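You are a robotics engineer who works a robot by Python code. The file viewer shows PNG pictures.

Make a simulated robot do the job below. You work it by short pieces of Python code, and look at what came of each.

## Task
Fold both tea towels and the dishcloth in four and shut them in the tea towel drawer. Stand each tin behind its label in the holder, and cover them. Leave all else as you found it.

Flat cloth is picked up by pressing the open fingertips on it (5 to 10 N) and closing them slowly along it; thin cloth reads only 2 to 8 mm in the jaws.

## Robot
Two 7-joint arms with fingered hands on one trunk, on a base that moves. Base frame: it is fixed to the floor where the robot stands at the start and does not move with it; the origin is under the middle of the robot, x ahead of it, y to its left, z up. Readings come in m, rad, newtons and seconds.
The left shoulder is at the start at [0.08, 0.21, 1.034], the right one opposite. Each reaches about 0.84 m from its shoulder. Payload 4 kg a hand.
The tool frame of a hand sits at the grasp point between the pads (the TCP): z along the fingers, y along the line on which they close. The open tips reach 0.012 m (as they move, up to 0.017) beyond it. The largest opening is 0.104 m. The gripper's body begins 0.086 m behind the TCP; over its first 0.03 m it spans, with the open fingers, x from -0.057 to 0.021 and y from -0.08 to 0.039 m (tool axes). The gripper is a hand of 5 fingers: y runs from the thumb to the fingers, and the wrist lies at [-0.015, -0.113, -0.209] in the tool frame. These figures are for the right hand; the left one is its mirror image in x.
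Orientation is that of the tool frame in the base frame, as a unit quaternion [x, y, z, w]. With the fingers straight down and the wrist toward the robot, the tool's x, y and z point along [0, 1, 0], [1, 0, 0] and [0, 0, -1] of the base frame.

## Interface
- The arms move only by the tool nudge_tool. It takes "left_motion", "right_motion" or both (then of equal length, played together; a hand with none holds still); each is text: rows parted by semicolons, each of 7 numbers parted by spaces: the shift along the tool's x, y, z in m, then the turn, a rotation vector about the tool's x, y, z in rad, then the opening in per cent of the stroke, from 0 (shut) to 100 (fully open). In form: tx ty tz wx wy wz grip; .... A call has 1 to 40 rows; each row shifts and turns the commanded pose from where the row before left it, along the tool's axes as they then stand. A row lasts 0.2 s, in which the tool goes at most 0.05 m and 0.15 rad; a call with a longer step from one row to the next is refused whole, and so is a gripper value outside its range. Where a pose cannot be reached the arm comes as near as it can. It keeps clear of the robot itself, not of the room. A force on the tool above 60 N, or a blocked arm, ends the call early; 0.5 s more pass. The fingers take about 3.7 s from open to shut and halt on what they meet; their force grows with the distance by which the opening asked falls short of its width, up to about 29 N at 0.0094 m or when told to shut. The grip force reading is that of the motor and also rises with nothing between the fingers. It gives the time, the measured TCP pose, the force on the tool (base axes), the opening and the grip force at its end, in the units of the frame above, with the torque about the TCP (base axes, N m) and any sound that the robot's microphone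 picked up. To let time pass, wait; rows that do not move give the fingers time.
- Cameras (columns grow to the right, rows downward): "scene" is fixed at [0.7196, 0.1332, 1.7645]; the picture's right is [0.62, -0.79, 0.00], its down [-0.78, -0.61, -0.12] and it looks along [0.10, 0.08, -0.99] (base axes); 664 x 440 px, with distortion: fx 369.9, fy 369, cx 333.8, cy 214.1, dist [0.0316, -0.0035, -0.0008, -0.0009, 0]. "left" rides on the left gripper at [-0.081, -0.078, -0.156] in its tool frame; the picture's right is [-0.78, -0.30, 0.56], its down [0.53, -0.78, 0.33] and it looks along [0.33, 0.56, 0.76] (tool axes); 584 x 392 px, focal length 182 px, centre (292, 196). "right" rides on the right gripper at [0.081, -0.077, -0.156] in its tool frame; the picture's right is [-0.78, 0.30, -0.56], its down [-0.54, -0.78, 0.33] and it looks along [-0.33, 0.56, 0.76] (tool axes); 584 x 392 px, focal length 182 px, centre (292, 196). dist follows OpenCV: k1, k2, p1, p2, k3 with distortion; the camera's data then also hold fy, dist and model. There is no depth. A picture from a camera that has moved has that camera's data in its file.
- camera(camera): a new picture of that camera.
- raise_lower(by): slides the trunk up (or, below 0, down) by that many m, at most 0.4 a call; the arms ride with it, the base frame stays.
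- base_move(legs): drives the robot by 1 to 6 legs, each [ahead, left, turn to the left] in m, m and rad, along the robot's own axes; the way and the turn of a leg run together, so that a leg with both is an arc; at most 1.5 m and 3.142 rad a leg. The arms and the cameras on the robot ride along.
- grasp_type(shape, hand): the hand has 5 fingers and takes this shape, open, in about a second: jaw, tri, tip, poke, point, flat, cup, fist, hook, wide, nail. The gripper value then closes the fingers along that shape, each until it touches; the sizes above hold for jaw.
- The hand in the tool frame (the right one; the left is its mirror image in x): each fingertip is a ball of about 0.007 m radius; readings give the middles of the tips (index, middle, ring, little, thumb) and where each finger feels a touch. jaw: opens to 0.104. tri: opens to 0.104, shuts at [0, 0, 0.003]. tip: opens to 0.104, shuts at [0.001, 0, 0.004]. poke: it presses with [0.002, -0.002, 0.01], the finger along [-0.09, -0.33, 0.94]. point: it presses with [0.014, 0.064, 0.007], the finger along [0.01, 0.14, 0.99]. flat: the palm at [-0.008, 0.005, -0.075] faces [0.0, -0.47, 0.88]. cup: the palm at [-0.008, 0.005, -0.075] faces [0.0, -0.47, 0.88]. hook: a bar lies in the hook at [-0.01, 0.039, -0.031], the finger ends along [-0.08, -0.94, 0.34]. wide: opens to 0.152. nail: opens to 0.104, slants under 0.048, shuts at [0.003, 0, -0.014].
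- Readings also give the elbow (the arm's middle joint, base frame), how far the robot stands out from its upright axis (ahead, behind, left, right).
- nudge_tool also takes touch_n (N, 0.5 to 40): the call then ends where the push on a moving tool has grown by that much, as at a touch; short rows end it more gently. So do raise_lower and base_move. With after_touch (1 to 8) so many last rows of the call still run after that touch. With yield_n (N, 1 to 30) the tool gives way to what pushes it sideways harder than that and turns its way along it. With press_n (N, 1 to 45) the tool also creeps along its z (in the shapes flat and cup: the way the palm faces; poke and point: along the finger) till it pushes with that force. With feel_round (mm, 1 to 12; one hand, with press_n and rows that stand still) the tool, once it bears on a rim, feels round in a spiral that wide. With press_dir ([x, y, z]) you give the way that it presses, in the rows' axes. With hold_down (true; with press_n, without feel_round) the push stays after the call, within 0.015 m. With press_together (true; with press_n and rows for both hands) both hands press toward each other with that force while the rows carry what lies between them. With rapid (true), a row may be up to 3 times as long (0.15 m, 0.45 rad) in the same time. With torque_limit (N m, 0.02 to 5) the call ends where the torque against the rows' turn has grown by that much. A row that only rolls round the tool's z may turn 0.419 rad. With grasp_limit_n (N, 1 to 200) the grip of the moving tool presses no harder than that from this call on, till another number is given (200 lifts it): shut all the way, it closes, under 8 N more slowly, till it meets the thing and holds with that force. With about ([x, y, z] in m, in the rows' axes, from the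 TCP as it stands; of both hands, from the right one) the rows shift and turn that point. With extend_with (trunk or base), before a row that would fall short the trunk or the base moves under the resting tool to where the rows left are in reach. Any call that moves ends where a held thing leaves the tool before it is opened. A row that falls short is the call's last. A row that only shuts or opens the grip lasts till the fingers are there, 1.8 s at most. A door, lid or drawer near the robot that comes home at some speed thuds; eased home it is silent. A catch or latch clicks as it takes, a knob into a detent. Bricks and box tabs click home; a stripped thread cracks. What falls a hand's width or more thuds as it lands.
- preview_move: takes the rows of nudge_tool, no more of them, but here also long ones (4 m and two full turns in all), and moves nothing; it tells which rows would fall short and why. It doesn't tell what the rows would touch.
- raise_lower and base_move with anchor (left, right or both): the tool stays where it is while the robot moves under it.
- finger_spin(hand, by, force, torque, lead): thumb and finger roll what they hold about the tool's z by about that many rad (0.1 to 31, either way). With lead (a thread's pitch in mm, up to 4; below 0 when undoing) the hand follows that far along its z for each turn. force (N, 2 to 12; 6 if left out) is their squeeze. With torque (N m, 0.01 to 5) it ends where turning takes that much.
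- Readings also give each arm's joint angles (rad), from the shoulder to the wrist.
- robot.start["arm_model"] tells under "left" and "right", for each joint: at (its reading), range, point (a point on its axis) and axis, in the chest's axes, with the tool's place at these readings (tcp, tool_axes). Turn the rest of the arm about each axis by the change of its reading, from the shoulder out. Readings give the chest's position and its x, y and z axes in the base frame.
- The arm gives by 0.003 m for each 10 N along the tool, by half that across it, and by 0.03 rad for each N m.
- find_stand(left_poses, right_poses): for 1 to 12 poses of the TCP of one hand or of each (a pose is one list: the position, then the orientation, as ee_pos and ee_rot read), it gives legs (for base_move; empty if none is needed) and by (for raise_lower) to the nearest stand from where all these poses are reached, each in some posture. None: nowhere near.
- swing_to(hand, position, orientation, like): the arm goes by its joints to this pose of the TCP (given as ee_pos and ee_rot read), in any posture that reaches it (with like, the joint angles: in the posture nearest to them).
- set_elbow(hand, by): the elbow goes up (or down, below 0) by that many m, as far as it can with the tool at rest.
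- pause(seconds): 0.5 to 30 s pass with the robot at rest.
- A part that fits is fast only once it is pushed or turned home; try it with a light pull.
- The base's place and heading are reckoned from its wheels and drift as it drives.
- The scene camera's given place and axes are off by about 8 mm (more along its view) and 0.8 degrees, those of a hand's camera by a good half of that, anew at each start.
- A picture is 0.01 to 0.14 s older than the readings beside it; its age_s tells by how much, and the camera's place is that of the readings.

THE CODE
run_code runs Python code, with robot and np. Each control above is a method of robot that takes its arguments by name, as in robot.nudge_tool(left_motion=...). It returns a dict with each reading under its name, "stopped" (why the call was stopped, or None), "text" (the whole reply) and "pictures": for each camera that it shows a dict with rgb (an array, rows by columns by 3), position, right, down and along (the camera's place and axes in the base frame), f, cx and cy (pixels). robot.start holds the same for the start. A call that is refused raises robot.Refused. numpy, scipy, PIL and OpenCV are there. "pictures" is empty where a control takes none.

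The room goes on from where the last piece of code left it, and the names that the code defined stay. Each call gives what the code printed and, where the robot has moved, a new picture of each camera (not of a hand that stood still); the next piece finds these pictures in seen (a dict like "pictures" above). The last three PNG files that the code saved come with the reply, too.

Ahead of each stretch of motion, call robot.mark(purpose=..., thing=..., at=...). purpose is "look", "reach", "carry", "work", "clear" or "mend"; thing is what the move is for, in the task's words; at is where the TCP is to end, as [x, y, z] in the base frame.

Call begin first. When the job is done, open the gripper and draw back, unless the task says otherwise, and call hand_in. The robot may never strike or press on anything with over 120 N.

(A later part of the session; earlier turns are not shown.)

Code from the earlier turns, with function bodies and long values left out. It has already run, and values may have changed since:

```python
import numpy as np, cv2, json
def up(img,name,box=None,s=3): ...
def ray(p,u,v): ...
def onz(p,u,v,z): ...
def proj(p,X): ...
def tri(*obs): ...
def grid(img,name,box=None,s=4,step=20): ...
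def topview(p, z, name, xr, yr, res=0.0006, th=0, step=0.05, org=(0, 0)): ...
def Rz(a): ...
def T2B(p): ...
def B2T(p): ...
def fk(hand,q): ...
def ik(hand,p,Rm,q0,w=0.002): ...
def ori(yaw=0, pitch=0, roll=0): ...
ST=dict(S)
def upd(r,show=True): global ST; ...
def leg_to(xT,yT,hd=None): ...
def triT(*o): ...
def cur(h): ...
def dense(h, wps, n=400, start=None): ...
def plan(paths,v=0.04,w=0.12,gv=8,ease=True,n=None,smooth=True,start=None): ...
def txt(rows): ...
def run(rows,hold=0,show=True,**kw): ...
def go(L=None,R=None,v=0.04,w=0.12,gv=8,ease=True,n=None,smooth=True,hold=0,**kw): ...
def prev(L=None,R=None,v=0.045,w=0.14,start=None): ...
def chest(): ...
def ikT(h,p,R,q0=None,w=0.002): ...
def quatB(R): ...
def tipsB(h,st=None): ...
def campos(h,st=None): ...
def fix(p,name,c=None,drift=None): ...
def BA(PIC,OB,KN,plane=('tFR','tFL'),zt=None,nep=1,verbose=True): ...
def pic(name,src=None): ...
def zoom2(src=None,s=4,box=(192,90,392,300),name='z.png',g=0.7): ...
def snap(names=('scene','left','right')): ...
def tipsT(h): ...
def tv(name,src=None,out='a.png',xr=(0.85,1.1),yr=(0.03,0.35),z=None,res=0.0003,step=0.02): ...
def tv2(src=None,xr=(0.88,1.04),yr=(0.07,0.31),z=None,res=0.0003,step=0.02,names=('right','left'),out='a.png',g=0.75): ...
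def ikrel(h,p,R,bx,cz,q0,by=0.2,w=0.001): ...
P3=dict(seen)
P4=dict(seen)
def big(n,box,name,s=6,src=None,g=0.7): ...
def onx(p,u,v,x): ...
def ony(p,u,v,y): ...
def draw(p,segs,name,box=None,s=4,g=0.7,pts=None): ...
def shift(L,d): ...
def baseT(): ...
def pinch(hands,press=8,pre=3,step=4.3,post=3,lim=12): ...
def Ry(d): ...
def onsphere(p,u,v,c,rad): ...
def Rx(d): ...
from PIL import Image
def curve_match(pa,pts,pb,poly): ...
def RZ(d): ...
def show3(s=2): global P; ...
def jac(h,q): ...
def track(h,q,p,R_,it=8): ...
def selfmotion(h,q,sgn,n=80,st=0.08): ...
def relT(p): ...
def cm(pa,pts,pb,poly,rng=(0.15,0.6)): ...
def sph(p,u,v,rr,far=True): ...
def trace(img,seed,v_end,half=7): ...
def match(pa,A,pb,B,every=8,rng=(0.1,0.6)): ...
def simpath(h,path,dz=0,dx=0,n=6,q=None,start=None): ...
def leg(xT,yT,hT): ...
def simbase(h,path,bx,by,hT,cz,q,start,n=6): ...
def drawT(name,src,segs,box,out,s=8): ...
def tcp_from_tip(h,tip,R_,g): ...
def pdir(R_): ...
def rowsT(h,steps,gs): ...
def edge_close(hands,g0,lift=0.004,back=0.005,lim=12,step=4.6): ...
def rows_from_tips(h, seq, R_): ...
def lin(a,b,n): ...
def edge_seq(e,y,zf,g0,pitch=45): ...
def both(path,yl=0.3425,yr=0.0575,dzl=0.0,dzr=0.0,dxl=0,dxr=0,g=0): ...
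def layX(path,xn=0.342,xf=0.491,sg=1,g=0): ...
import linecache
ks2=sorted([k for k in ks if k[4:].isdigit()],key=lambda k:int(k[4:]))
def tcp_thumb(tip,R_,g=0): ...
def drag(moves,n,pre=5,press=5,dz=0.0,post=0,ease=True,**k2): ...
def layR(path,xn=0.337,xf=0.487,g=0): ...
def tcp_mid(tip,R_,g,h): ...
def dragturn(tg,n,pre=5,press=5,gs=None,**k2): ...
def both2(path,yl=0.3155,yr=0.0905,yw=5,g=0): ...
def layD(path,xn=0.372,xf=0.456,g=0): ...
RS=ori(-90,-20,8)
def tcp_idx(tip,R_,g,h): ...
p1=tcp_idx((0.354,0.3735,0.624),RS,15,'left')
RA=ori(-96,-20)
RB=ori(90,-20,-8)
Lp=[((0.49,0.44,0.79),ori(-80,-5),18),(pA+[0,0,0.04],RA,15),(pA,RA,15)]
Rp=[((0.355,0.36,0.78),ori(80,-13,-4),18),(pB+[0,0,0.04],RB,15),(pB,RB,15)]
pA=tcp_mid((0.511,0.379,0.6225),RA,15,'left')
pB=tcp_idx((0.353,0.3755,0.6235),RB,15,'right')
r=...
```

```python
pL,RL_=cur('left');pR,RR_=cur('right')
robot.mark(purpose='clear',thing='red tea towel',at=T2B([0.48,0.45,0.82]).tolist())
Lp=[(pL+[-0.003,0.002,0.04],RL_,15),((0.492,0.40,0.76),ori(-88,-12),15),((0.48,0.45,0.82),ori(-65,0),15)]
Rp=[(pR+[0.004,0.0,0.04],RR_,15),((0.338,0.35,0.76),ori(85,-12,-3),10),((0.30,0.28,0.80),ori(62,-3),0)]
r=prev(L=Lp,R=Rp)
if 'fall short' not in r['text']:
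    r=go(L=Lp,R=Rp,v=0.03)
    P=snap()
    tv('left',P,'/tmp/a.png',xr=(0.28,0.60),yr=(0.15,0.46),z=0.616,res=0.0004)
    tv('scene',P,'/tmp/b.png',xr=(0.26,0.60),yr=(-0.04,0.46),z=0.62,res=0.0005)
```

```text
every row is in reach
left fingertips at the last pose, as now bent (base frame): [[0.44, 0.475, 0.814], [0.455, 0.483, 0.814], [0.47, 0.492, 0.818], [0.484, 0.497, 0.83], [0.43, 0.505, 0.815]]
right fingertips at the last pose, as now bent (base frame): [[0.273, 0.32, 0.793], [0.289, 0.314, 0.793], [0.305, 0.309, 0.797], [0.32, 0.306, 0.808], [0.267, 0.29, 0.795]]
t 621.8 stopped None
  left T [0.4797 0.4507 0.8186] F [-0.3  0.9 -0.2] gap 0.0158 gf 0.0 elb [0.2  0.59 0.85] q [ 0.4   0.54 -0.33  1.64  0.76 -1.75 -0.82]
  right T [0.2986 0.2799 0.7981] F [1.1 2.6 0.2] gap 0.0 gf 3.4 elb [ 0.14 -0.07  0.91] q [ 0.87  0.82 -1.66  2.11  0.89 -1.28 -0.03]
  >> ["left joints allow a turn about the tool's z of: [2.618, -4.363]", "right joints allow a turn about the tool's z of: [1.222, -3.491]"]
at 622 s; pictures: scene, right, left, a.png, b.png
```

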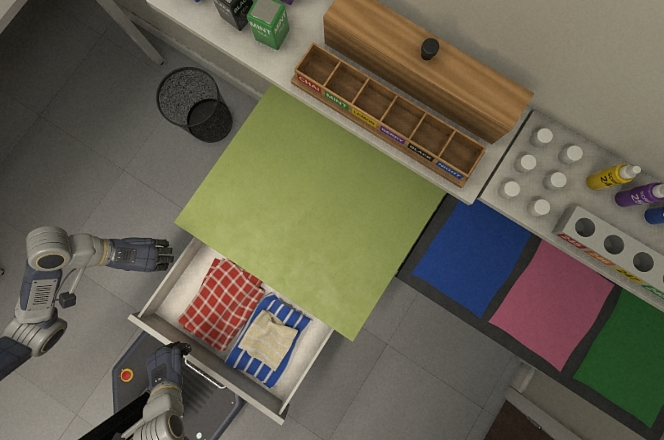

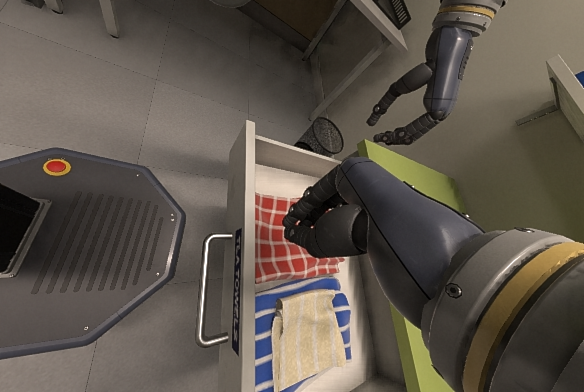

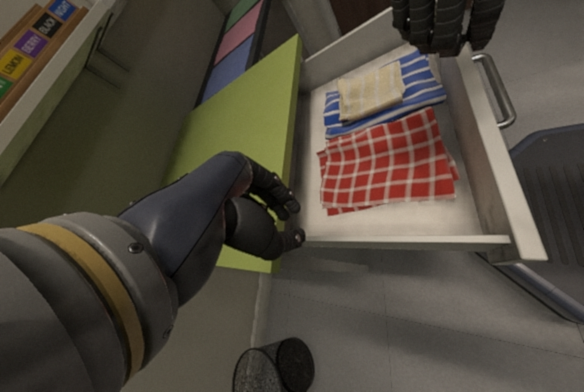

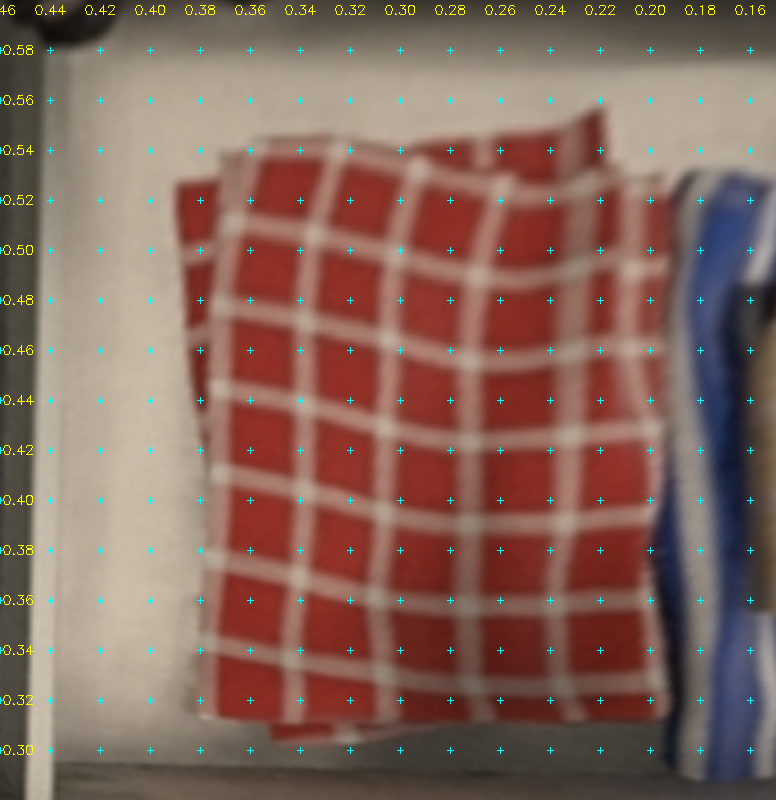

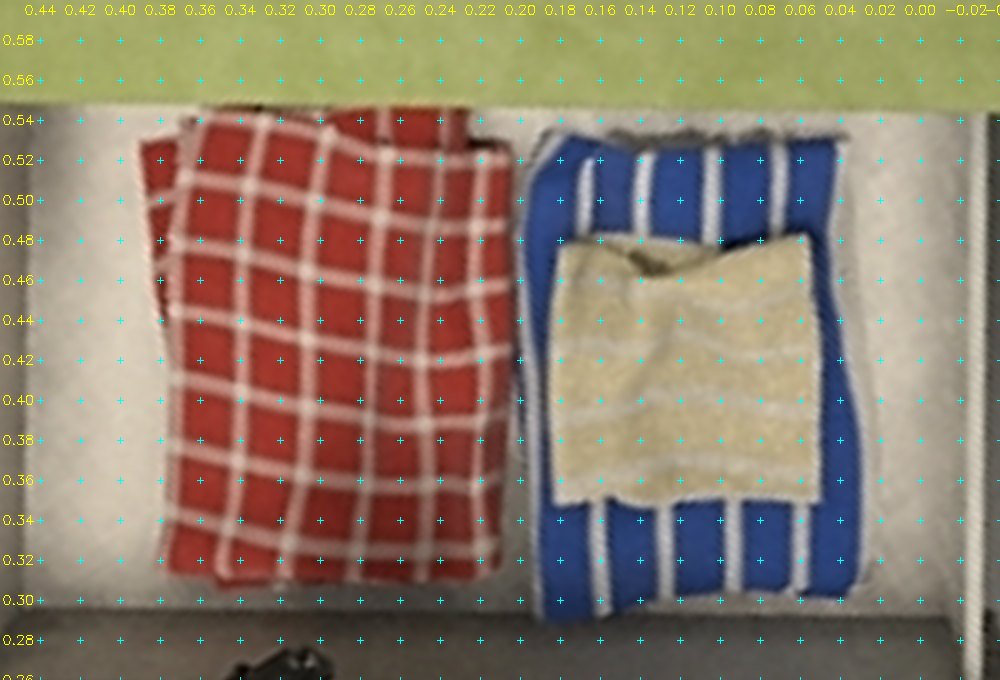

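```python
pl,pr=pic('left',P),pic('right',P)
print([np.round(B2T(onz(pr,*uv,0.645)),3) for uv in [(206.5,250),(200.5,330)]],[np.round(B2T(onz(pl,*uv,0.645)),3) for uv in [(488,62),(512,112)]])
print(triT((pl,513,119),(pr,208,240)),triT((pl,486,57),(pr,201,341)))
print('panel outer top',[np.round(B2T(onz(pr,*uv,0.71)),3) for uv in [(246,121),(241,385)]],'table',[np.round(B2T(onz(pr,*uv,0.741)),3) for uv in [(364,140),(418,360)]])
for yaw,pit,z in [(20,10,0.63),(30,15,0.63),(0,0,0.63),(40,10,0.63)]:
    Rq=ori(yaw,pit)
    Rp=[((0.22,0.24,0.76),ori((62+yaw)/2,pit/2),0),((0.19,0.21,0.69),Rq,0),((0.19,0.21,z),Rq,0),((0.35,0.21,z),Rq,0),((0.51,0.21,z),Rq,0)]
    print(yaw,pit);q=simpath('right',Rp,n=10);print(np.round(q,2),[np.round(relT(fk('right',x)[2][3]),2).tolist() for x in q[3:]])
```

```text
[array([0.24 , 0.271, 0.645]), array([0.237, 0.168, 0.645])] [array([0.235, 0.17 , 0.645]), array([0.235, 0.275, 0.645])]
(array([0.2392, 0.2866, 0.6474]), [0.0017, 0.0017]) (array([0.2369, 0.1572, 0.646 ]), [0.0023, 0.0023])
panel outer top [array([0.28 , 0.473, 0.71 ]), array([0.272, 0.124, 0.71 ])] table [array([0.561, 0.5  , 0.741]), array([0.569, 0.063, 0.741])]
20 10
[[ 0.86  0.82 -1.65  2.11  0.89 -1.28 -0.02]
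 [ 1.7   0.86 -2.58  2.38  0.21 -0.89  0.32]
 [ 2.38  0.95 -3.15  2.18 -0.52 -0.49  0.68]
 [ 2.46  0.87 -3.16  1.96 -0.59 -0.34  0.72]
 [ 1.8   0.49 -2.47  1.76  0.01 -0.58  0.4 ]
 [ 0.7   0.45 -1.31  1.28  0.36 -0.6   0.11]] [[-0.17, -0.01, 0.94], [-0.03, -0.02, 0.86], [0.1, 0.02, 0.84]]
30 15
[[ 0.86  0.82 -1.65  2.11  0.89 -1.28 -0.02]
 [ 1.74  0.91 -2.56  2.36  0.35 -0.77  0.14]
 [ 2.36  1.01 -3.04  2.14 -0.11 -0.23  0.23]
 [ 2.39  0.91 -3.06  1.91 -0.13 -0.1   0.22]
 [ 1.66  0.62 -2.41  1.71  0.23 -0.35  0.23]
 [ 0.79  0.76 -1.77  1.24  0.65 -0.29  0.18]] [[-0.17, -0.02, 0.95], [-0.02, -0.06, 0.88], [0.15, -0.05, 0.9]]
0 0
[[ 0.86  0.82 -1.65  2.11  0.89 -1.28 -0.02]
 [ 1.54  0.77 -2.54  2.39  0.05 -1.16  0.61]
 [ 1.85  0.74 -3.07  2.22 -0.57 -1.24  1.26]
 [ 1.85  0.71 -3.08  2.01 -0.62 -1.09  1.38]
 [ 1.72  0.32 -2.41  1.76 -0.21 -1.    0.73]
 [ 2.15 -0.48 -2.06  1.25 -0.34 -0.85 -0.14]] [[-0.05, -0.07, 0.9], [-0.01, 0.02, 0.83], [0.1, 0.23, 0.84]]
40 10
[[ 0.86  0.82 -1.65  2.11  0.89 -1.28 -0.02]
 [ 1.64  0.9  -2.45  2.34  0.5  -0.84  0.04]
 [ 2.07  1.   -2.88  2.17  0.17 -0.37  0.08]
 [ 2.08  0.91 -2.91  1.95  0.15 -0.24  0.06]
 [ 1.36  0.77 -2.26  1.69  0.56 -0.39  0.06]
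 [ 0.6   1.1  -2.09  1.16  1.37 -0.13 -0.12]] [[-0.12, -0.08, 0.95], [0.04, -0.09, 0.91], [0.23, -0.07, 0.99]]
at 622 s; pictures: none, as the robot has not moved
```

```python
(bx0,by0),h0=baseT()
def carried(h,b):
    p,R_=cur(h);(bx0,by0),h0=baseT();D=RZ(b[2]-h0)
    return D@(p-[bx0,by0,0])+[b[0],b[1],0],D@R_
for b in [(-0.18,0.40,0),(-0.18,0.44,0),(-0.16,0.44,-6)]:
  for yaw,pit in [(6,15),(10,20)]:
    Rq=ori(yaw,pit);z=0.63
    st=carried('right',b)
    Rp=[((0.17,0.28,0.76),ori(35,8),0),((0.185,0.22,0.68),Rq,0),((0.19,0.22,z),Rq,0),((0.35,0.22,z),Rq,0),((0.52,0.22,z),Rq,0)]
    q=simbase('right',Rp,b[0]-0.01,b[1],b[2],1.114,ST['right_joint angles'],st,n=10)
    print(b,yaw,pit,np.round(st[0],2));print(q[2:])
```

```text
(-0.18, 0.4, 0) 6 15 [0.15 0.37 0.8 ]
[[ 2.34  0.61 -2.74  1.99 -0.23 -0.59  0.6 ]
 [ 2.39  0.55 -2.77  1.8  -0.32 -0.45  0.64]
 [ 2.03 -0.18 -1.83  1.4   0.21 -0.6  -0.49]
 [ 2.84 -0.82 -2.08  0.58 -0.02 -0.4  -0.92]]
(-0.18, 0.4, 0) 10 20 [0.15 0.37 0.8 ]
[[ 2.44  0.65 -2.77  1.95 -0.18 -0.39  0.47]
 [ 2.49  0.57 -2.81  1.76 -0.24 -0.25  0.48]
 [ 1.36  0.24 -1.58  1.39  0.22 -0.4   0.02]
 [ 0.37  0.81 -1.19  0.58  0.49 -0.15  0.38]]
(-0.18, 0.44, 0) 6 15 [0.15 0.41 0.8 ]
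[[ 2.45  0.64 -2.65  1.98  0.08 -0.51  0.27]
 [ 2.46  0.58 -2.68  1.79  0.04 -0.38  0.27]
 [ 2.15 -0.24 -1.76  1.39  0.35 -0.68 -0.77]
 [ 2.93 -0.84 -2.03  0.56  0.04 -0.45 -1.08]]
(-0.18, 0.44, 0) 10 20 [0.15 0.41 0.8 ]
[[ 2.45  0.69 -2.65  1.94  0.22 -0.33  0.11]
 [ 2.44  0.62 -2.67  1.75  0.21 -0.2   0.1 ]
 [ 1.43  0.32 -1.62  1.37  0.45 -0.38 -0.14]
 [ 0.46  0.88 -1.43  0.56  0.98 -0.08  0.09]]
(-0.16, 0.44, -6) 6 15 [0.17 0.38 0.8 ]
[[ 2.33  0.62 -2.66  1.97  0.03 -0.53  0.31]
 [ 2.35  0.57 -2.69  1.79 -0.02 -0.39  0.32]
 [ 2.04 -0.24 -1.78  1.39  0.33 -0.66 -0.74]
 [ 2.82 -0.84 -2.04  0.55  0.03 -0.44 -1.05]]
(-0.16, 0.44, -6) 10 20 [0.17 0.38 0.8 ]
[[ 2.35  0.67 -2.66  1.94  0.16 -0.34  0.16]
 [ 2.35  0.61 -2.68  1.75  0.14 -0.21  0.14]
 [ 1.29  0.3  -1.58  1.37  0.42 -0.38 -0.14]
 [ 0.33  0.88 -1.39  0.55  0.92 -0.09  0.12]]
at 622 s; pictures: none, as the robot has not moved
```

```python
for yaw,pit in [(6,15),(25,5),(45,0),(90,0)]:
    Rq=ori(yaw,pit);z=0.63;dx=0.03*np.sin(np.radians(yaw))
    Rp=[((0.21,0.24,0.77),ori((62+yaw)/2,pit/2),0),((0.185-dx,0.22,0.69),Rq,0),((0.19-dx,0.22,z),Rq,0),((0.35-dx,0.22,z),Rq,0),((0.52-dx,0.22,z),Rq,0)]
    print(yaw,pit);r=prev(R=Rp,v=0.025,w=0.1)
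Rq=ori(6,20)
r=robot.find_stand(right_poses=[list(T2B([x,0.22,0.63]))+quatB(Rq) for x in (0.19,0.35,0.52)]);print(r['text'][:400])
```

```text
6 15
every row is in reach
right fingertips at the last pose, as now bent (base frame): [[0.501, 0.271, 0.628], [0.502, 0.254, 0.628], [0.505, 0.238, 0.631], [0.506, 0.223, 0.643], [0.494, 0.264, 0.626]]
25 5
every row is in reach
right fingertips at the last pose, as now bent (base frame): [[0.489, 0.272, 0.627], [0.495, 0.256, 0.628], [0.504, 0.241, 0.631], [0.512, 0.229, 0.643], [0.484, 0.262, 0.627]]
45 0
every row is in reach
right fingertips at the last pose, as now bent (base frame): [[0.478, 0.271, 0.626], [0.489, 0.258, 0.627], [0.502, 0.247, 0.63], [0.515, 0.239, 0.642], [0.476, 0.26, 0.627]]
90 0
every row is in reach
right fingertips at the last pose, as now bent (base frame): [[0.463, 0.267, 0.626], [0.481, 0.266, 0.627], [0.498, 0.268, 0.63], [0.512, 0.271, 0.642], [0.47, 0.258, 0.627]]
legs: []
by: 0.0
at 622 s; pictures: scene
```

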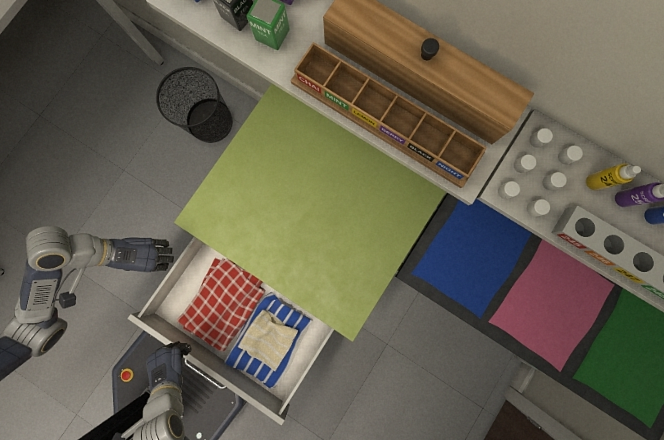

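```python
Rq=ori(14,10);z=0.628
Rp=[((0.215,0.245,0.775),ori(36,4),0),((0.182,0.222,0.70),Rq,0),((0.186,0.222,z),Rq,0)]
r=prev(R=Rp+[((0.35,0.222,z),Rq,0),((0.51,0.222,z),Rq,0)],v=0.025,w=0.1)
if 'fall short' not in r['text']:
    robot.mark(purpose='reach',thing='tea towel drawer: handle',at=T2B([0.186,0.222,z]).tolist())
    r=go(R=Rp,v=0.03)
    print(tipsT('right'))
```

```text
every row is in reach
right fingertips at the last pose, as now bent (base frame): [[0.493, 0.273, 0.625], [0.496, 0.257, 0.626], [0.501, 0.24, 0.629], [0.506, 0.226, 0.641], [0.486, 0.265, 0.625]]
t 627.0 stopped None
  left T [0.48   0.4505 0.8186] F [-0.   2.   0.9] gap 0.0158 gf 0.0 elb [0.21 0.59 0.85] q [ 0.4   0.54 -0.34  1.64  0.76 -1.75 -0.82]
  right T [0.187  0.2221 0.6269] F [0.1 3.6 1.9] gap 0.0 gf 2.8 elb [-0.22  0.12  0.95] q [-0.09 -0.92 -0.19  1.94  0.06 -0.22 -0.26]
  >> ["right joints allow a turn about the tool's z of: [0.175, -1.222]"]
[[0.1913 0.2292 0.6237]
 [0.1935 0.2122 0.6227]
 [0.1966 0.1955 0.6277]
 [0.1997 0.1807 0.6397]
 [0.1831 0.2208 0.6234]]
at 627 s; pictures: scene, right
```

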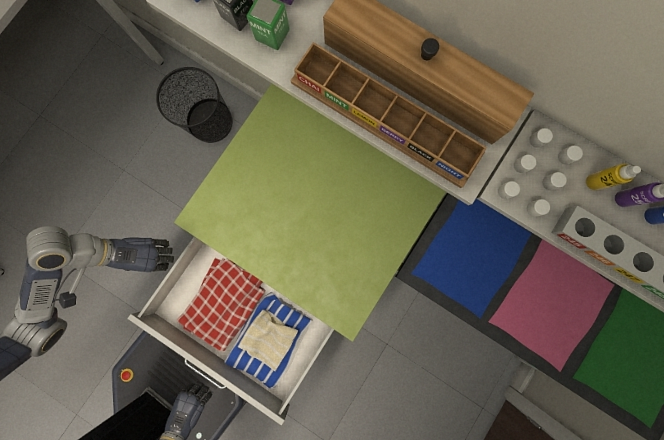

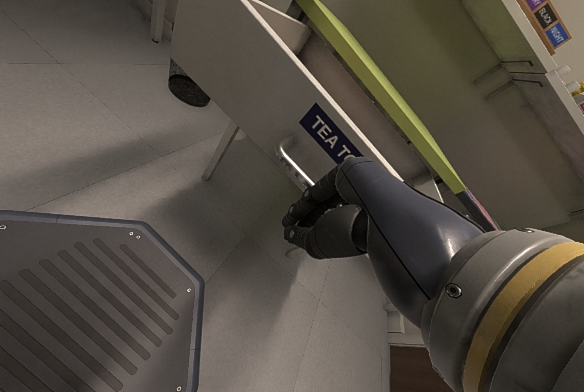

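```python
robot.mark(purpose='work',thing='tea towel drawer: shut it',at=T2B([0.50,0.225,z]).tolist())
Rp=[((0.205,0.222,z),Rq,0),((0.47,0.225,z),Rq,0)]
r=prev(R=Rp,v=0.02)
if 'fall short' not in r['text']:
    r=go(R=Rp[:1],v=0.006,ease=False)
    r=go(R=Rp[1:],v=0.019)
    P=snap()
    pr=pic('right',P)
    big('scene',(170,210,370,360),'/tmp/a.png',s=5,src=P)
```

```text
every row is in reach
right fingertips at the last pose, as now bent (base frame): [[0.452, 0.272, 0.624], [0.456, 0.256, 0.624], [0.46, 0.239, 0.628], [0.465, 0.225, 0.64], [0.444, 0.264, 0.624]]
t 628.0 stopped None
  left T [0.4791 0.4505 0.819 ] F [-0.6  2.4  1.4] gap 0.0158 gf 0.0 elb [0.21 0.59 0.85] q [ 0.4   0.54 -0.34  1.64  0.76 -1.75 -0.82]
  right T [0.203  0.2224 0.6284] F [-6.7  1.1  1.6] gap 0.0 gf 3.1 elb [-0.21  0.13  0.94] q [-0.05 -0.86 -0.2   1.94  0.04 -0.29 -0.26]
  >> ["right joints allow a turn about the tool's z of: [0.175, -2.793]"]
t 631.4 stopped None
  left T [0.4792 0.4502 0.819 ] F [-1.7  0.8 -0.2] gap 0.0158 gf 0.1 elb [0.21 0.59 0.85] q [ 0.4   0.54 -0.34  1.64  0.76 -1.75 -0.82]
  right T [0.4687 0.2225 0.6293] F [-13.9  -3.3   5.6] gap 0.0 gf 3.3 elb [0.03 0.12 0.82] q [ 0.03  0.07 -0.33  1.44  0.07 -0.68 -0.07]
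  >> ["right joints allow a turn about the tool's z of: [2.967, -3.142]"]
at 631 s; pictures: scene, right, a.png
```

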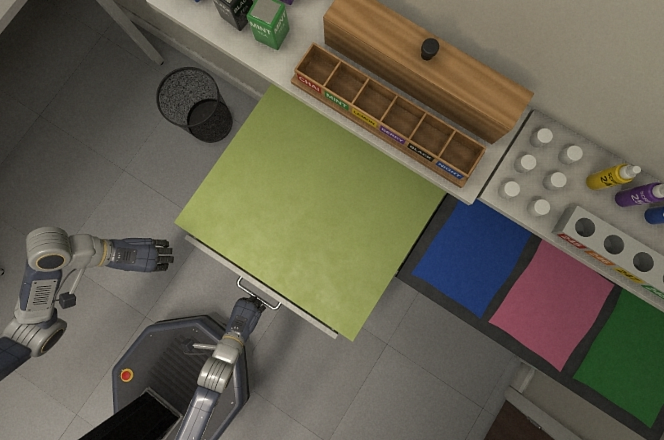

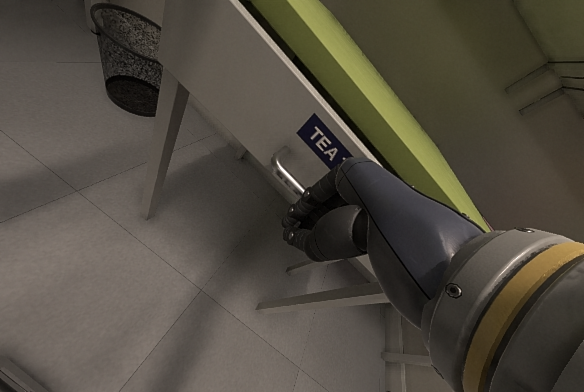

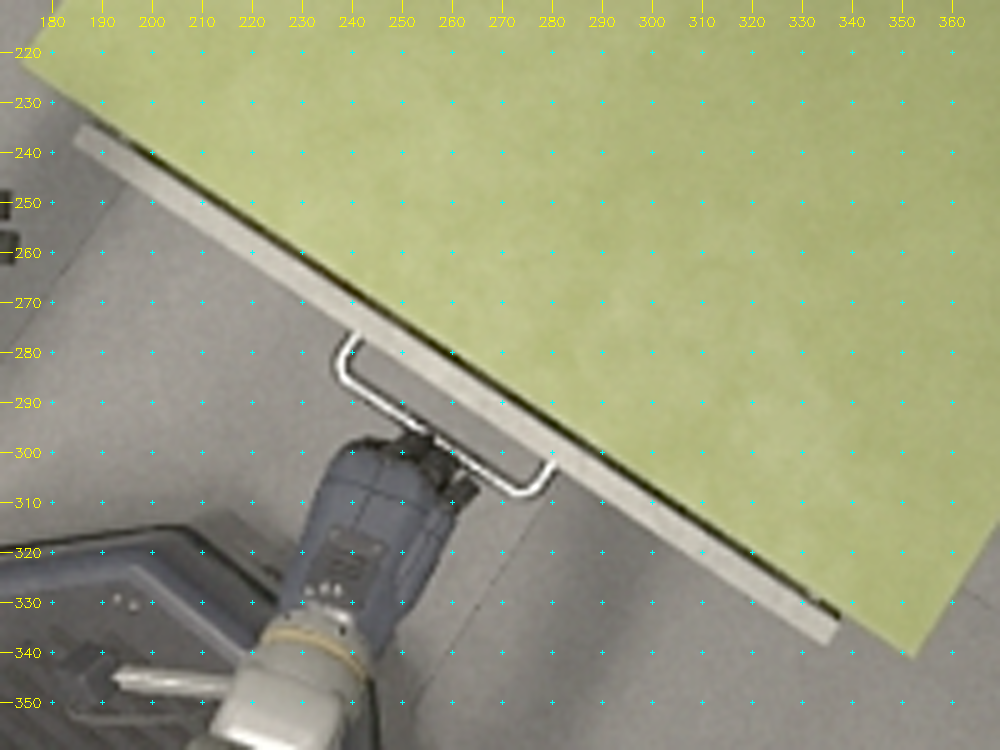

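```python
p,R_=cur('right')
r=upd(robot.nudge_tool(right_motion=rowsT('right',[[0.004,0,0]]*5+[[0.002,0,0]]*13,[0]*18),touch_n=12))
print([l for l in r['text'].split('\n') if 'sound' in l or 'click' in l or 'thud' in l])
P=snap()
big('scene',(170,210,370,360),'/tmp/a.png',s=5,src=P)
```

```text
t 634.9 stopped stopped in row 15 (right hand): the force on the tool changed by as much as was asked; the commanded pose now lies on the row's line, as far along as the tool got
  left T [0.4792 0.4504 0.8193] F [-1.9 -0.4  0.7] gap 0.0158 gf 0.1 elb [0.21 0.59 0.85] q [ 0.4   0.54 -0.34  1.64  0.76 -1.75 -0.82]
  right T [0.4992 0.2232 0.6296] F [-11.6  -1.3   5.7] gap 0.0 gf 2.7 elb [0.06 0.11 0.82] q [ 0.01  0.17 -0.33  1.34  0.08 -0.67 -0.05]
[]
at 635 s; pictures: scene, right, a.png
```

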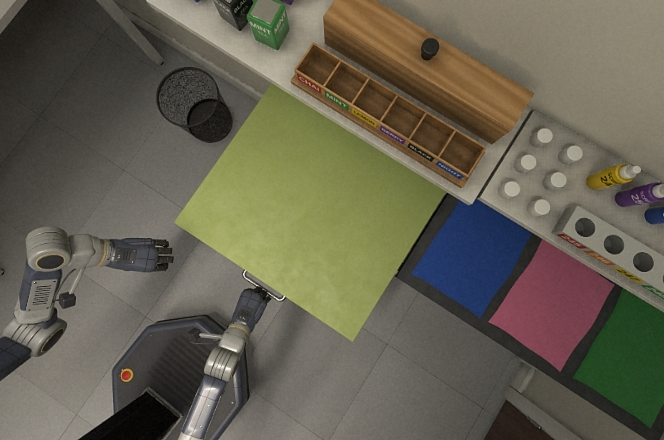

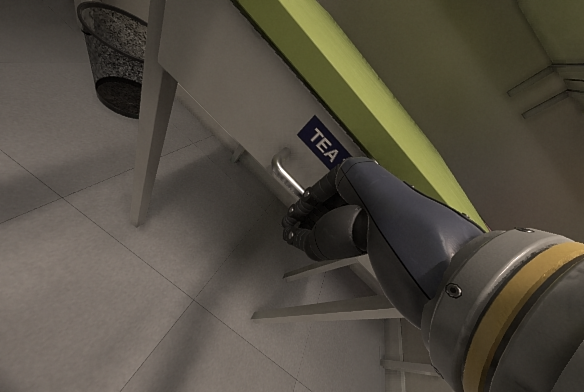

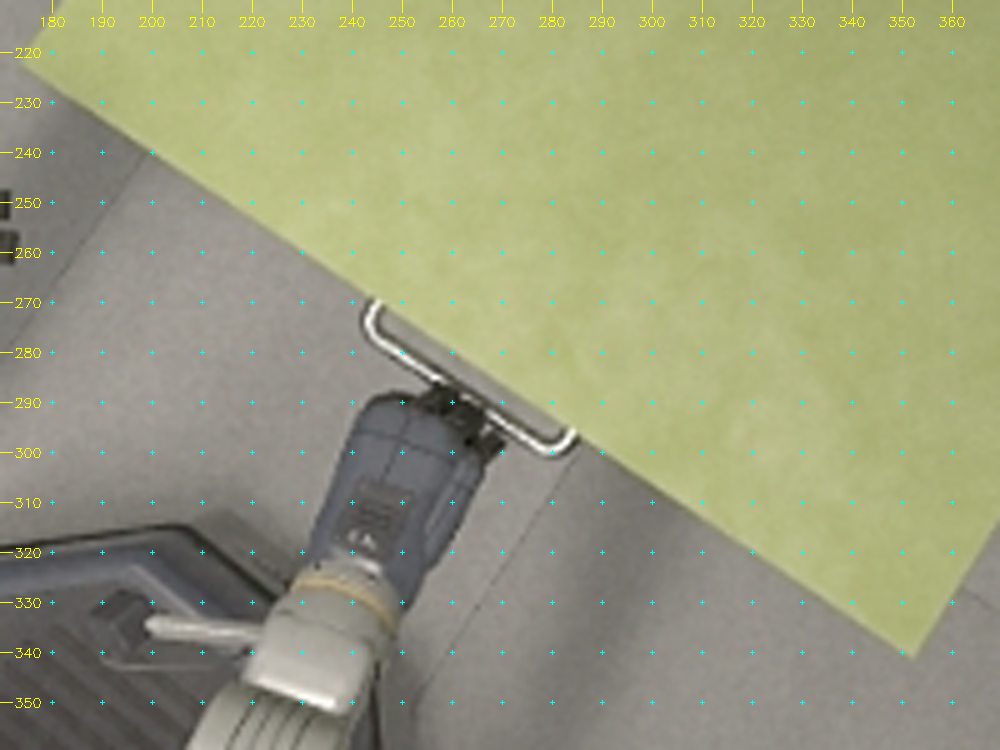

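```python
P=snap()
print(P.keys())
```

```text
dict_keys(['scene', 'left', 'right'])
at 635 s; pictures: none, as the robot has not moved
```

```python
S0=robot.start['pictures']
a=Image.fromarray(S0['scene']['rgb']).crop((200,220,360,350)).resize((800,650),Image.BICUBIC)
b=Image.fromarray(P['scene']['rgb']).crop((200,220,360,350)).resize((800,650),Image.BICUBIC)
im=Image.new('RGB',(1600,650));im.paste(a,(0,0));im.paste(b,(800,0));im.save('a.png')
Image.fromarray(P['scene']['rgb']).resize((1328,880),Image.BICUBIC).save('b.png')
Image.fromarray(np.hstack([P['left']['rgb'],P['right']['rgb']])).resize((1752,588),Image.BICUBIC).save('c.png')
print(ST['text'])
```

```text
t: 634.9
left_ee_pos: [0.4376, 0.491, 0.8193]
left_ee_rot: [0.966, 0.26, 0.0, 0.0]
left_wrist_force: [-1.9, -0.6, 0.7]
left_torque: [0.16, -0.13, -0.07]
left_finger_gap: 0.0158
left_finger_force: 0.1
left_shape: jaw
left_fingertips: [[-0.0062, 0.0143, 0.0039], [0.0111, 0.0154, 0.0039], [0.0279, 0.0155, 0.0005], [0.0428, 0.0173, -0.0123], [-0.0007, -0.0153, 0.0029]]
left_joint angles: [0.403, 0.543, -0.335, 1.639, 0.756, -1.747, -0.819]
left_elbow: [0.153, 0.605, 0.849]
right_ee_pos: [0.4775, 0.2664, 0.6296]
right_ee_rot: [0.582, 0.808, 0.073, 0.057]
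right_wrist_force: [-11.4, -2.3, 5.7]
right_torque: [-0.28, -0.23, -0.18]
right_finger_gap: 0.0
right_finger_force: 2.7
right_shape: jaw
right_fingertips: [[0.0067, 0.0047, 0.0032], [-0.0105, -0.003, 0.0008], [-0.0264, -0.0011, -0.0004], [-0.0432, 0.0044, -0.0122], [0.0007, -0.0063, 0.0022]]
right_touch: [-, [-0.0141, 0.0265, -0.0133], [-0.0303, 0.0219, -0.0142], -, -]
right_joint angles: [0.01, 0.171, -0.328, 1.335, 0.082, -0.668, -0.047]
right_elbow: [0.051, 0.119, 0.817]
right joints allow a turn about the tool's z of: [2.618, -2.269]
trunk travel left (down, up): [-0.49, 0.35]
robot x, y, heading: [-0.0591, 0.339, -0.013]
stands out: [0.58, 0.27, 0.32, 0.28]
chest position: [-0.0566, 0.3376, 1.1153]
chest axes: [[0.9998, -0.0177, -0.0003], [0.0177, 0.9998, 0.0001], [0.0003, -0.0001, 1.0]]
stopped in row 15 (right hand): the force on the tool changed by as much as was asked; the commanded pose now lies on the row's line, as far along as the tool got
at 635 s; pictures: a.png, b.png, c.png
```

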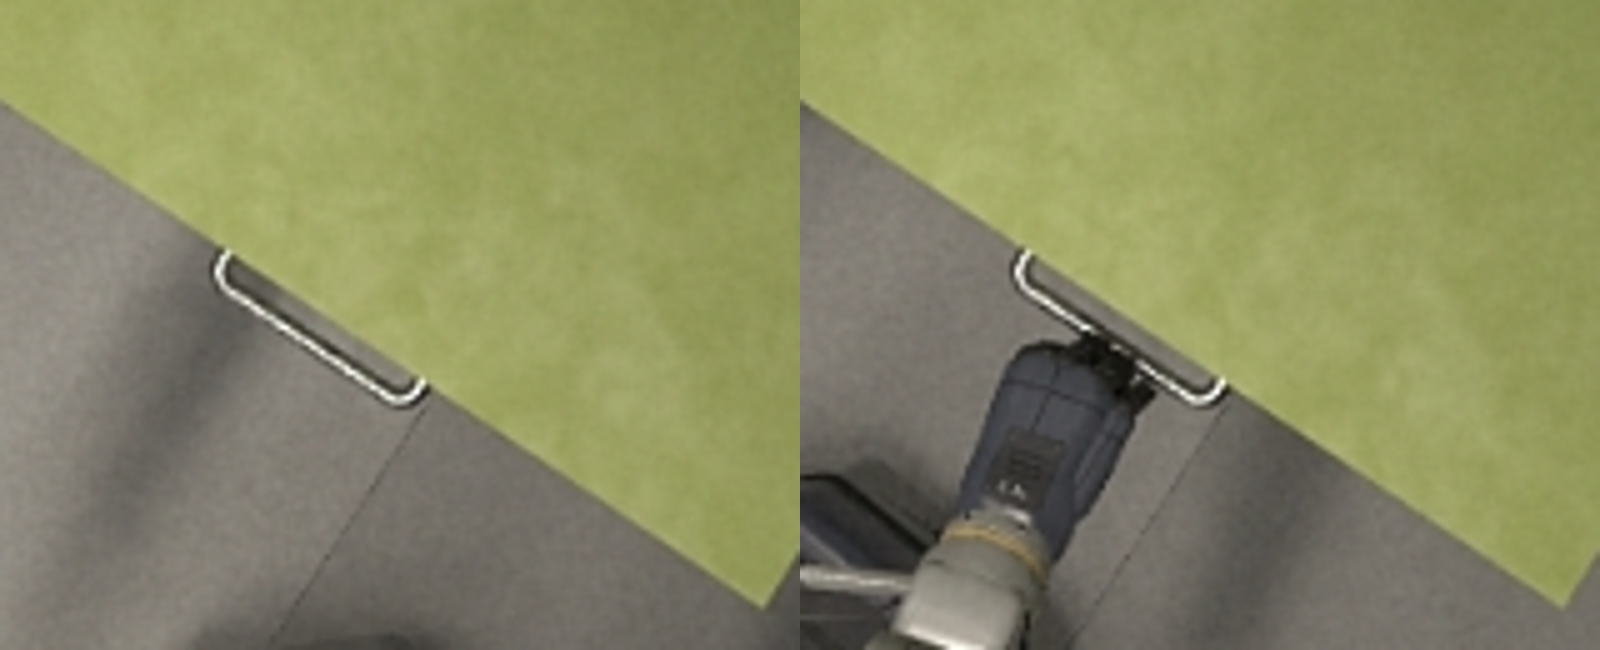

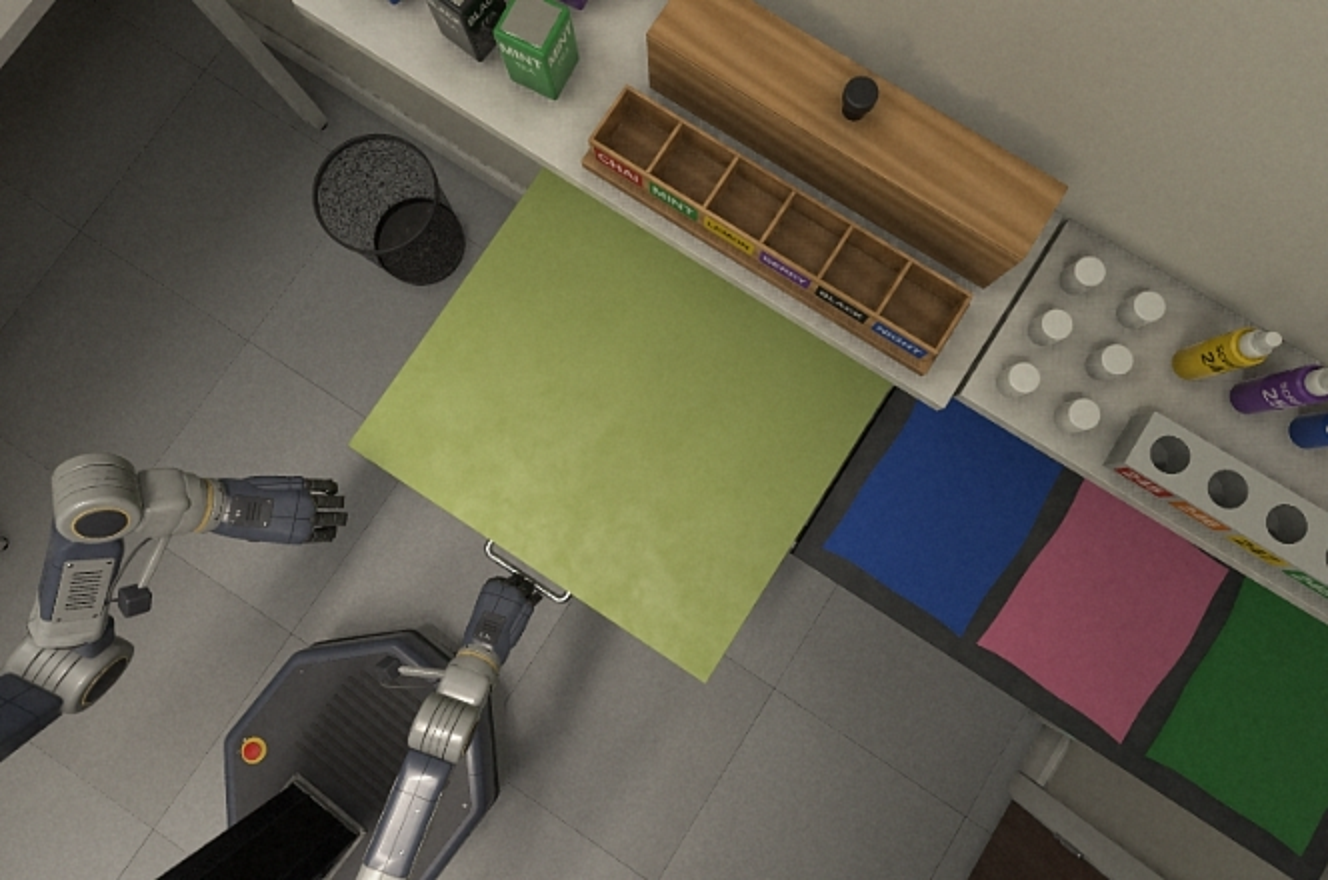

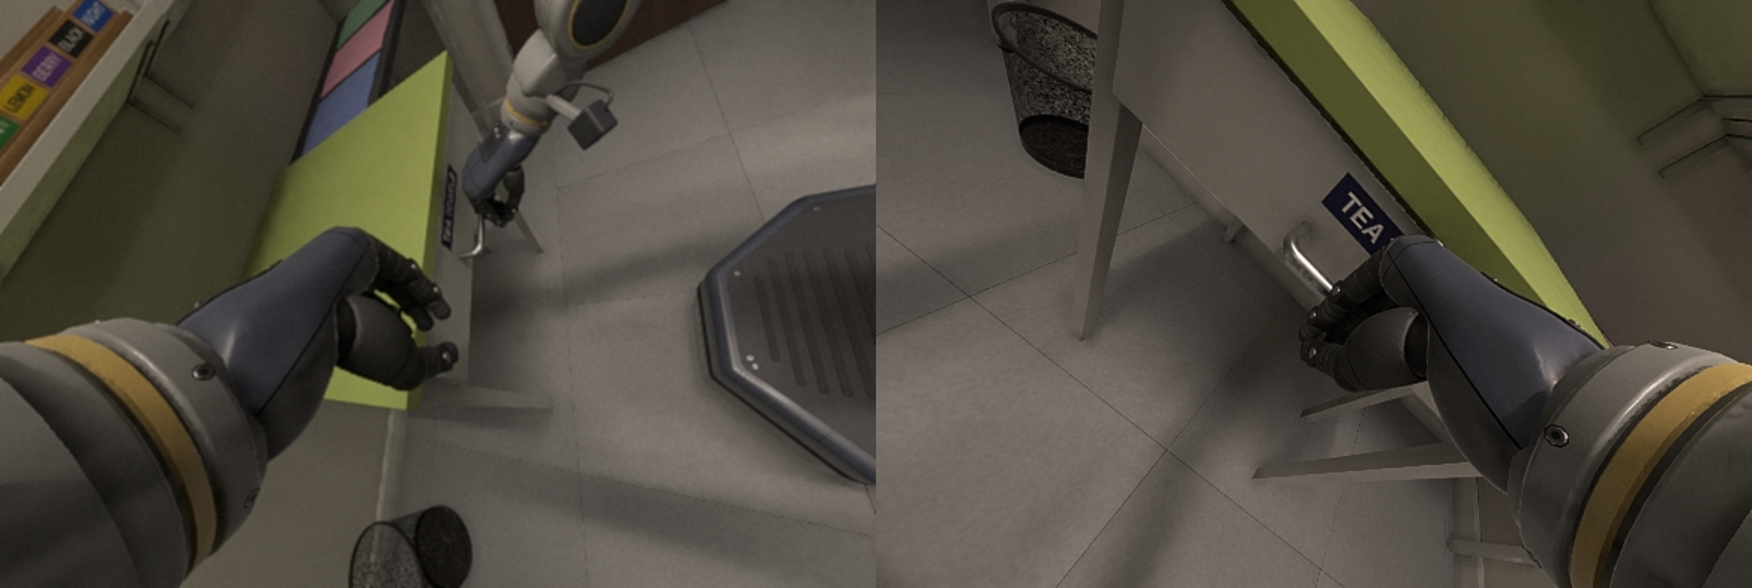

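```python
for nm,PP in(('P3',P3),('P4',P4)):
    print(nm,{k:B2T(v['position']).round(3) for k,v in PP.items()})
Image.fromarray(np.hstack([P3['left']['rgb'],P3['right']['rgb']])).resize((1752,588),Image.BICUBIC).save('a.png')
Image.fromarray(np.hstack([P4['left']['rgb'],P4['right']['rgb']])).resize((1752,588),Image.BICUBIC).save('b.png')
big('scene',(130,0,550,220),'c.png',4,P)
```

```text
P3 {'scene': array([0.729, 0.069, 1.764]), 'right': array([0.631, 0.143, 1.259]), 'left': array([0.633, 0.264, 1.259])}
P4 {'scene': array([0.729, 0.069, 1.764]), 'right': array([0.47 , 0.15 , 1.352]), 'left': array([0.471, 0.27 , 1.352])}
at 635 s; pictures: a.png, b.png, c.png
```

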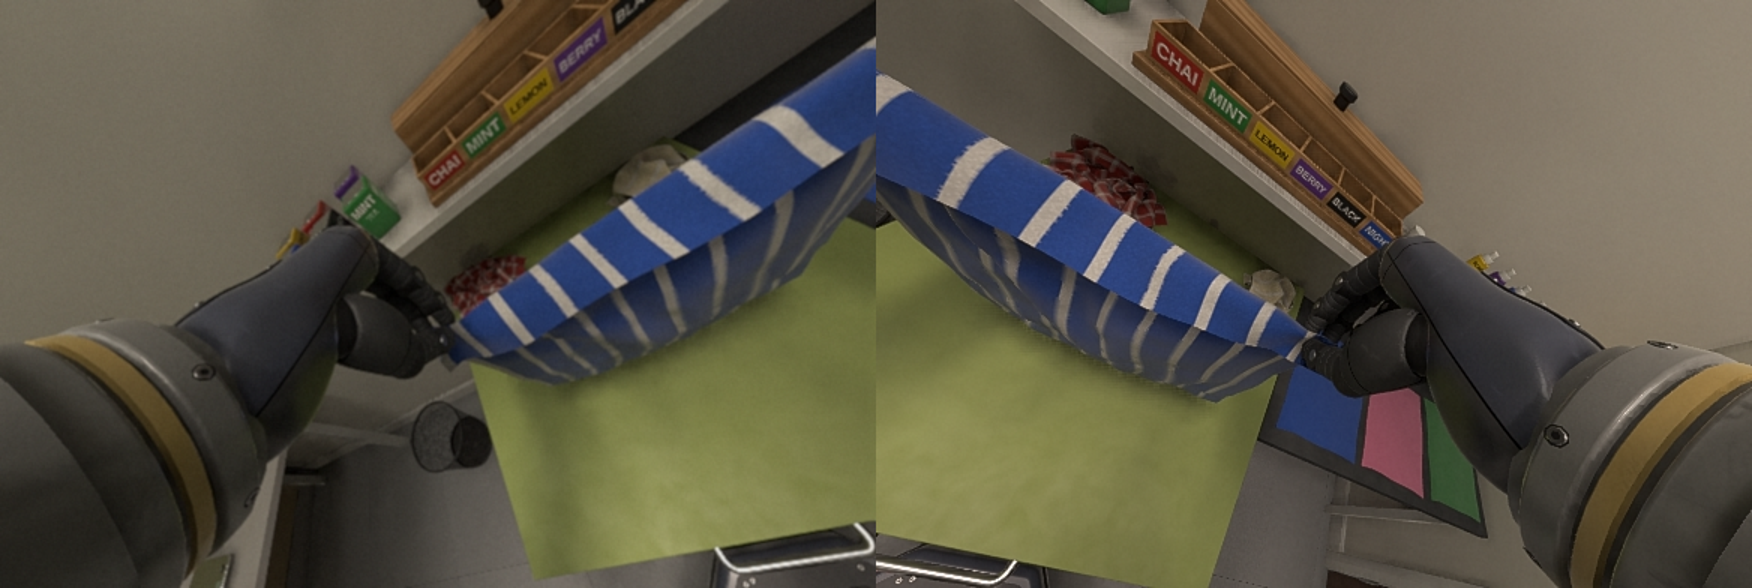

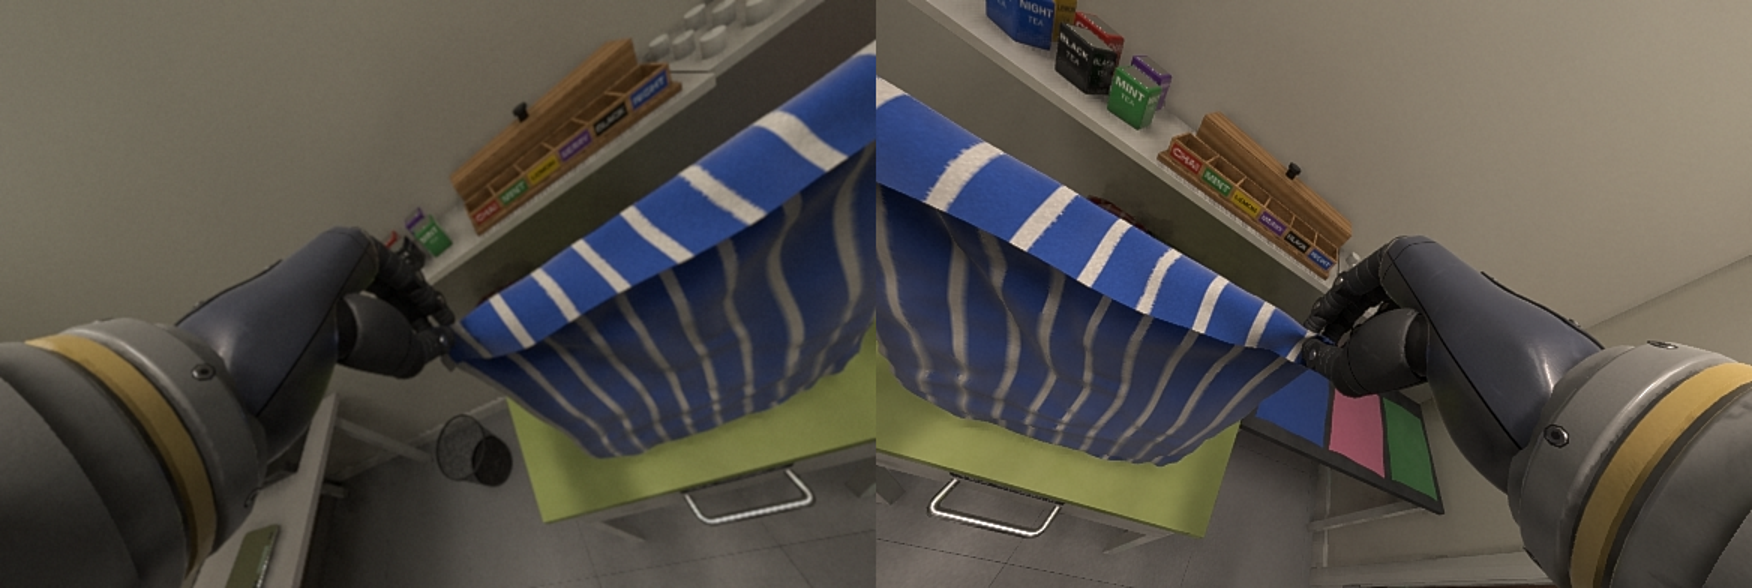

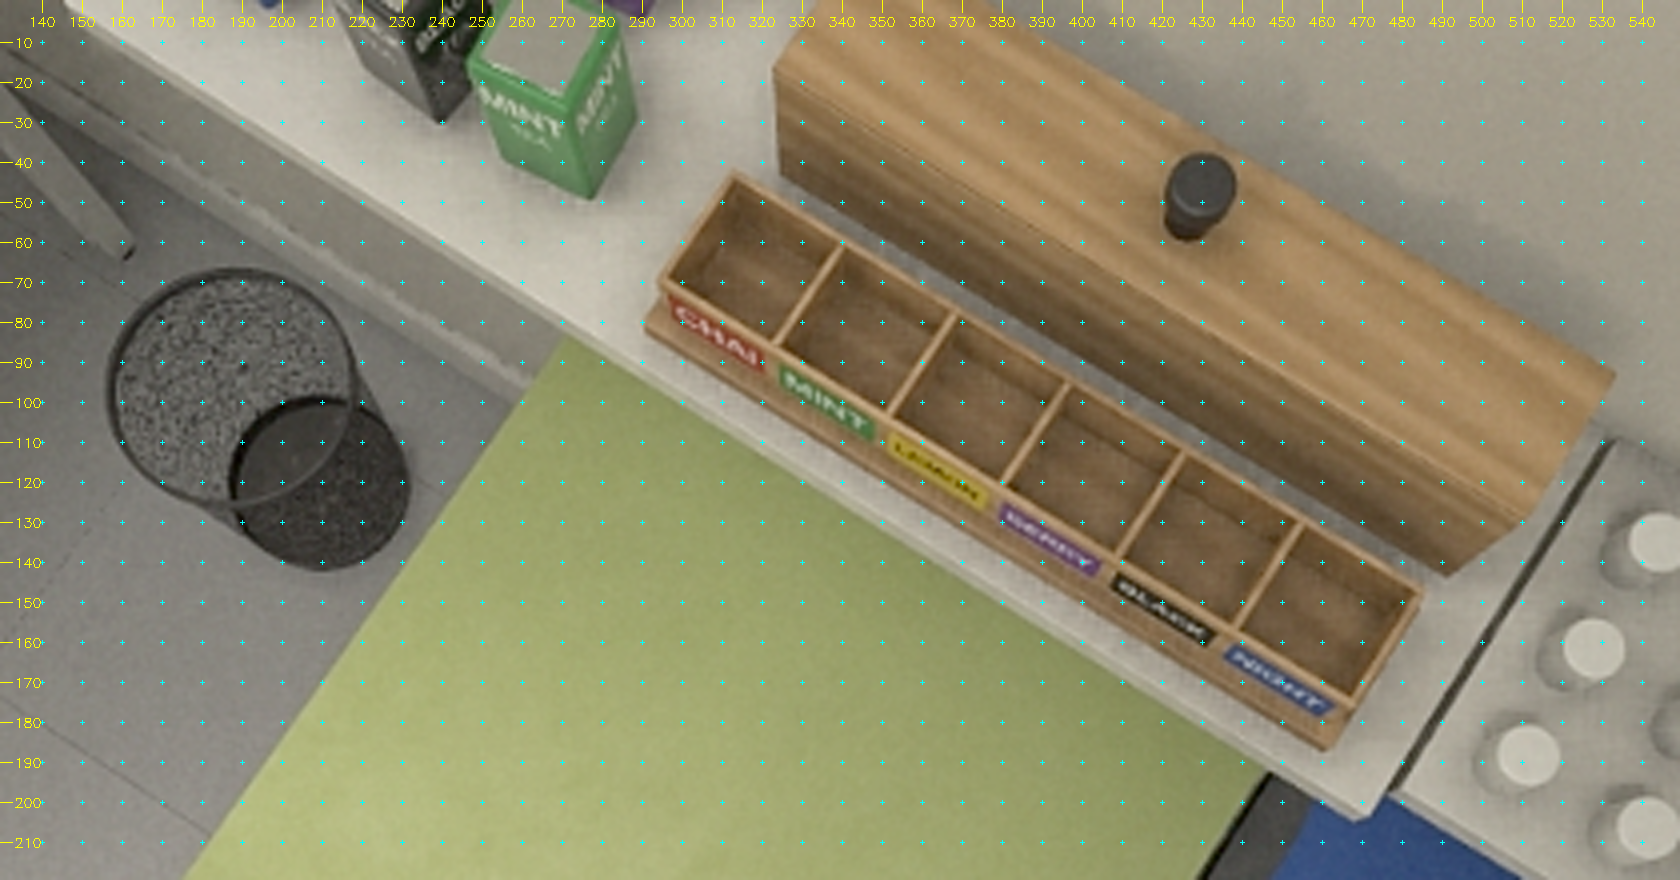

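```python
big('right',(60,0,330,190),'a.png',6,P4)
big('scene',(100,290,280,440),'b.png',7,P)
big('left',(180,90,330,190),'c.png',9,P3)
```

```text
at 635 s; pictures: a.png, b.png, c.png
```

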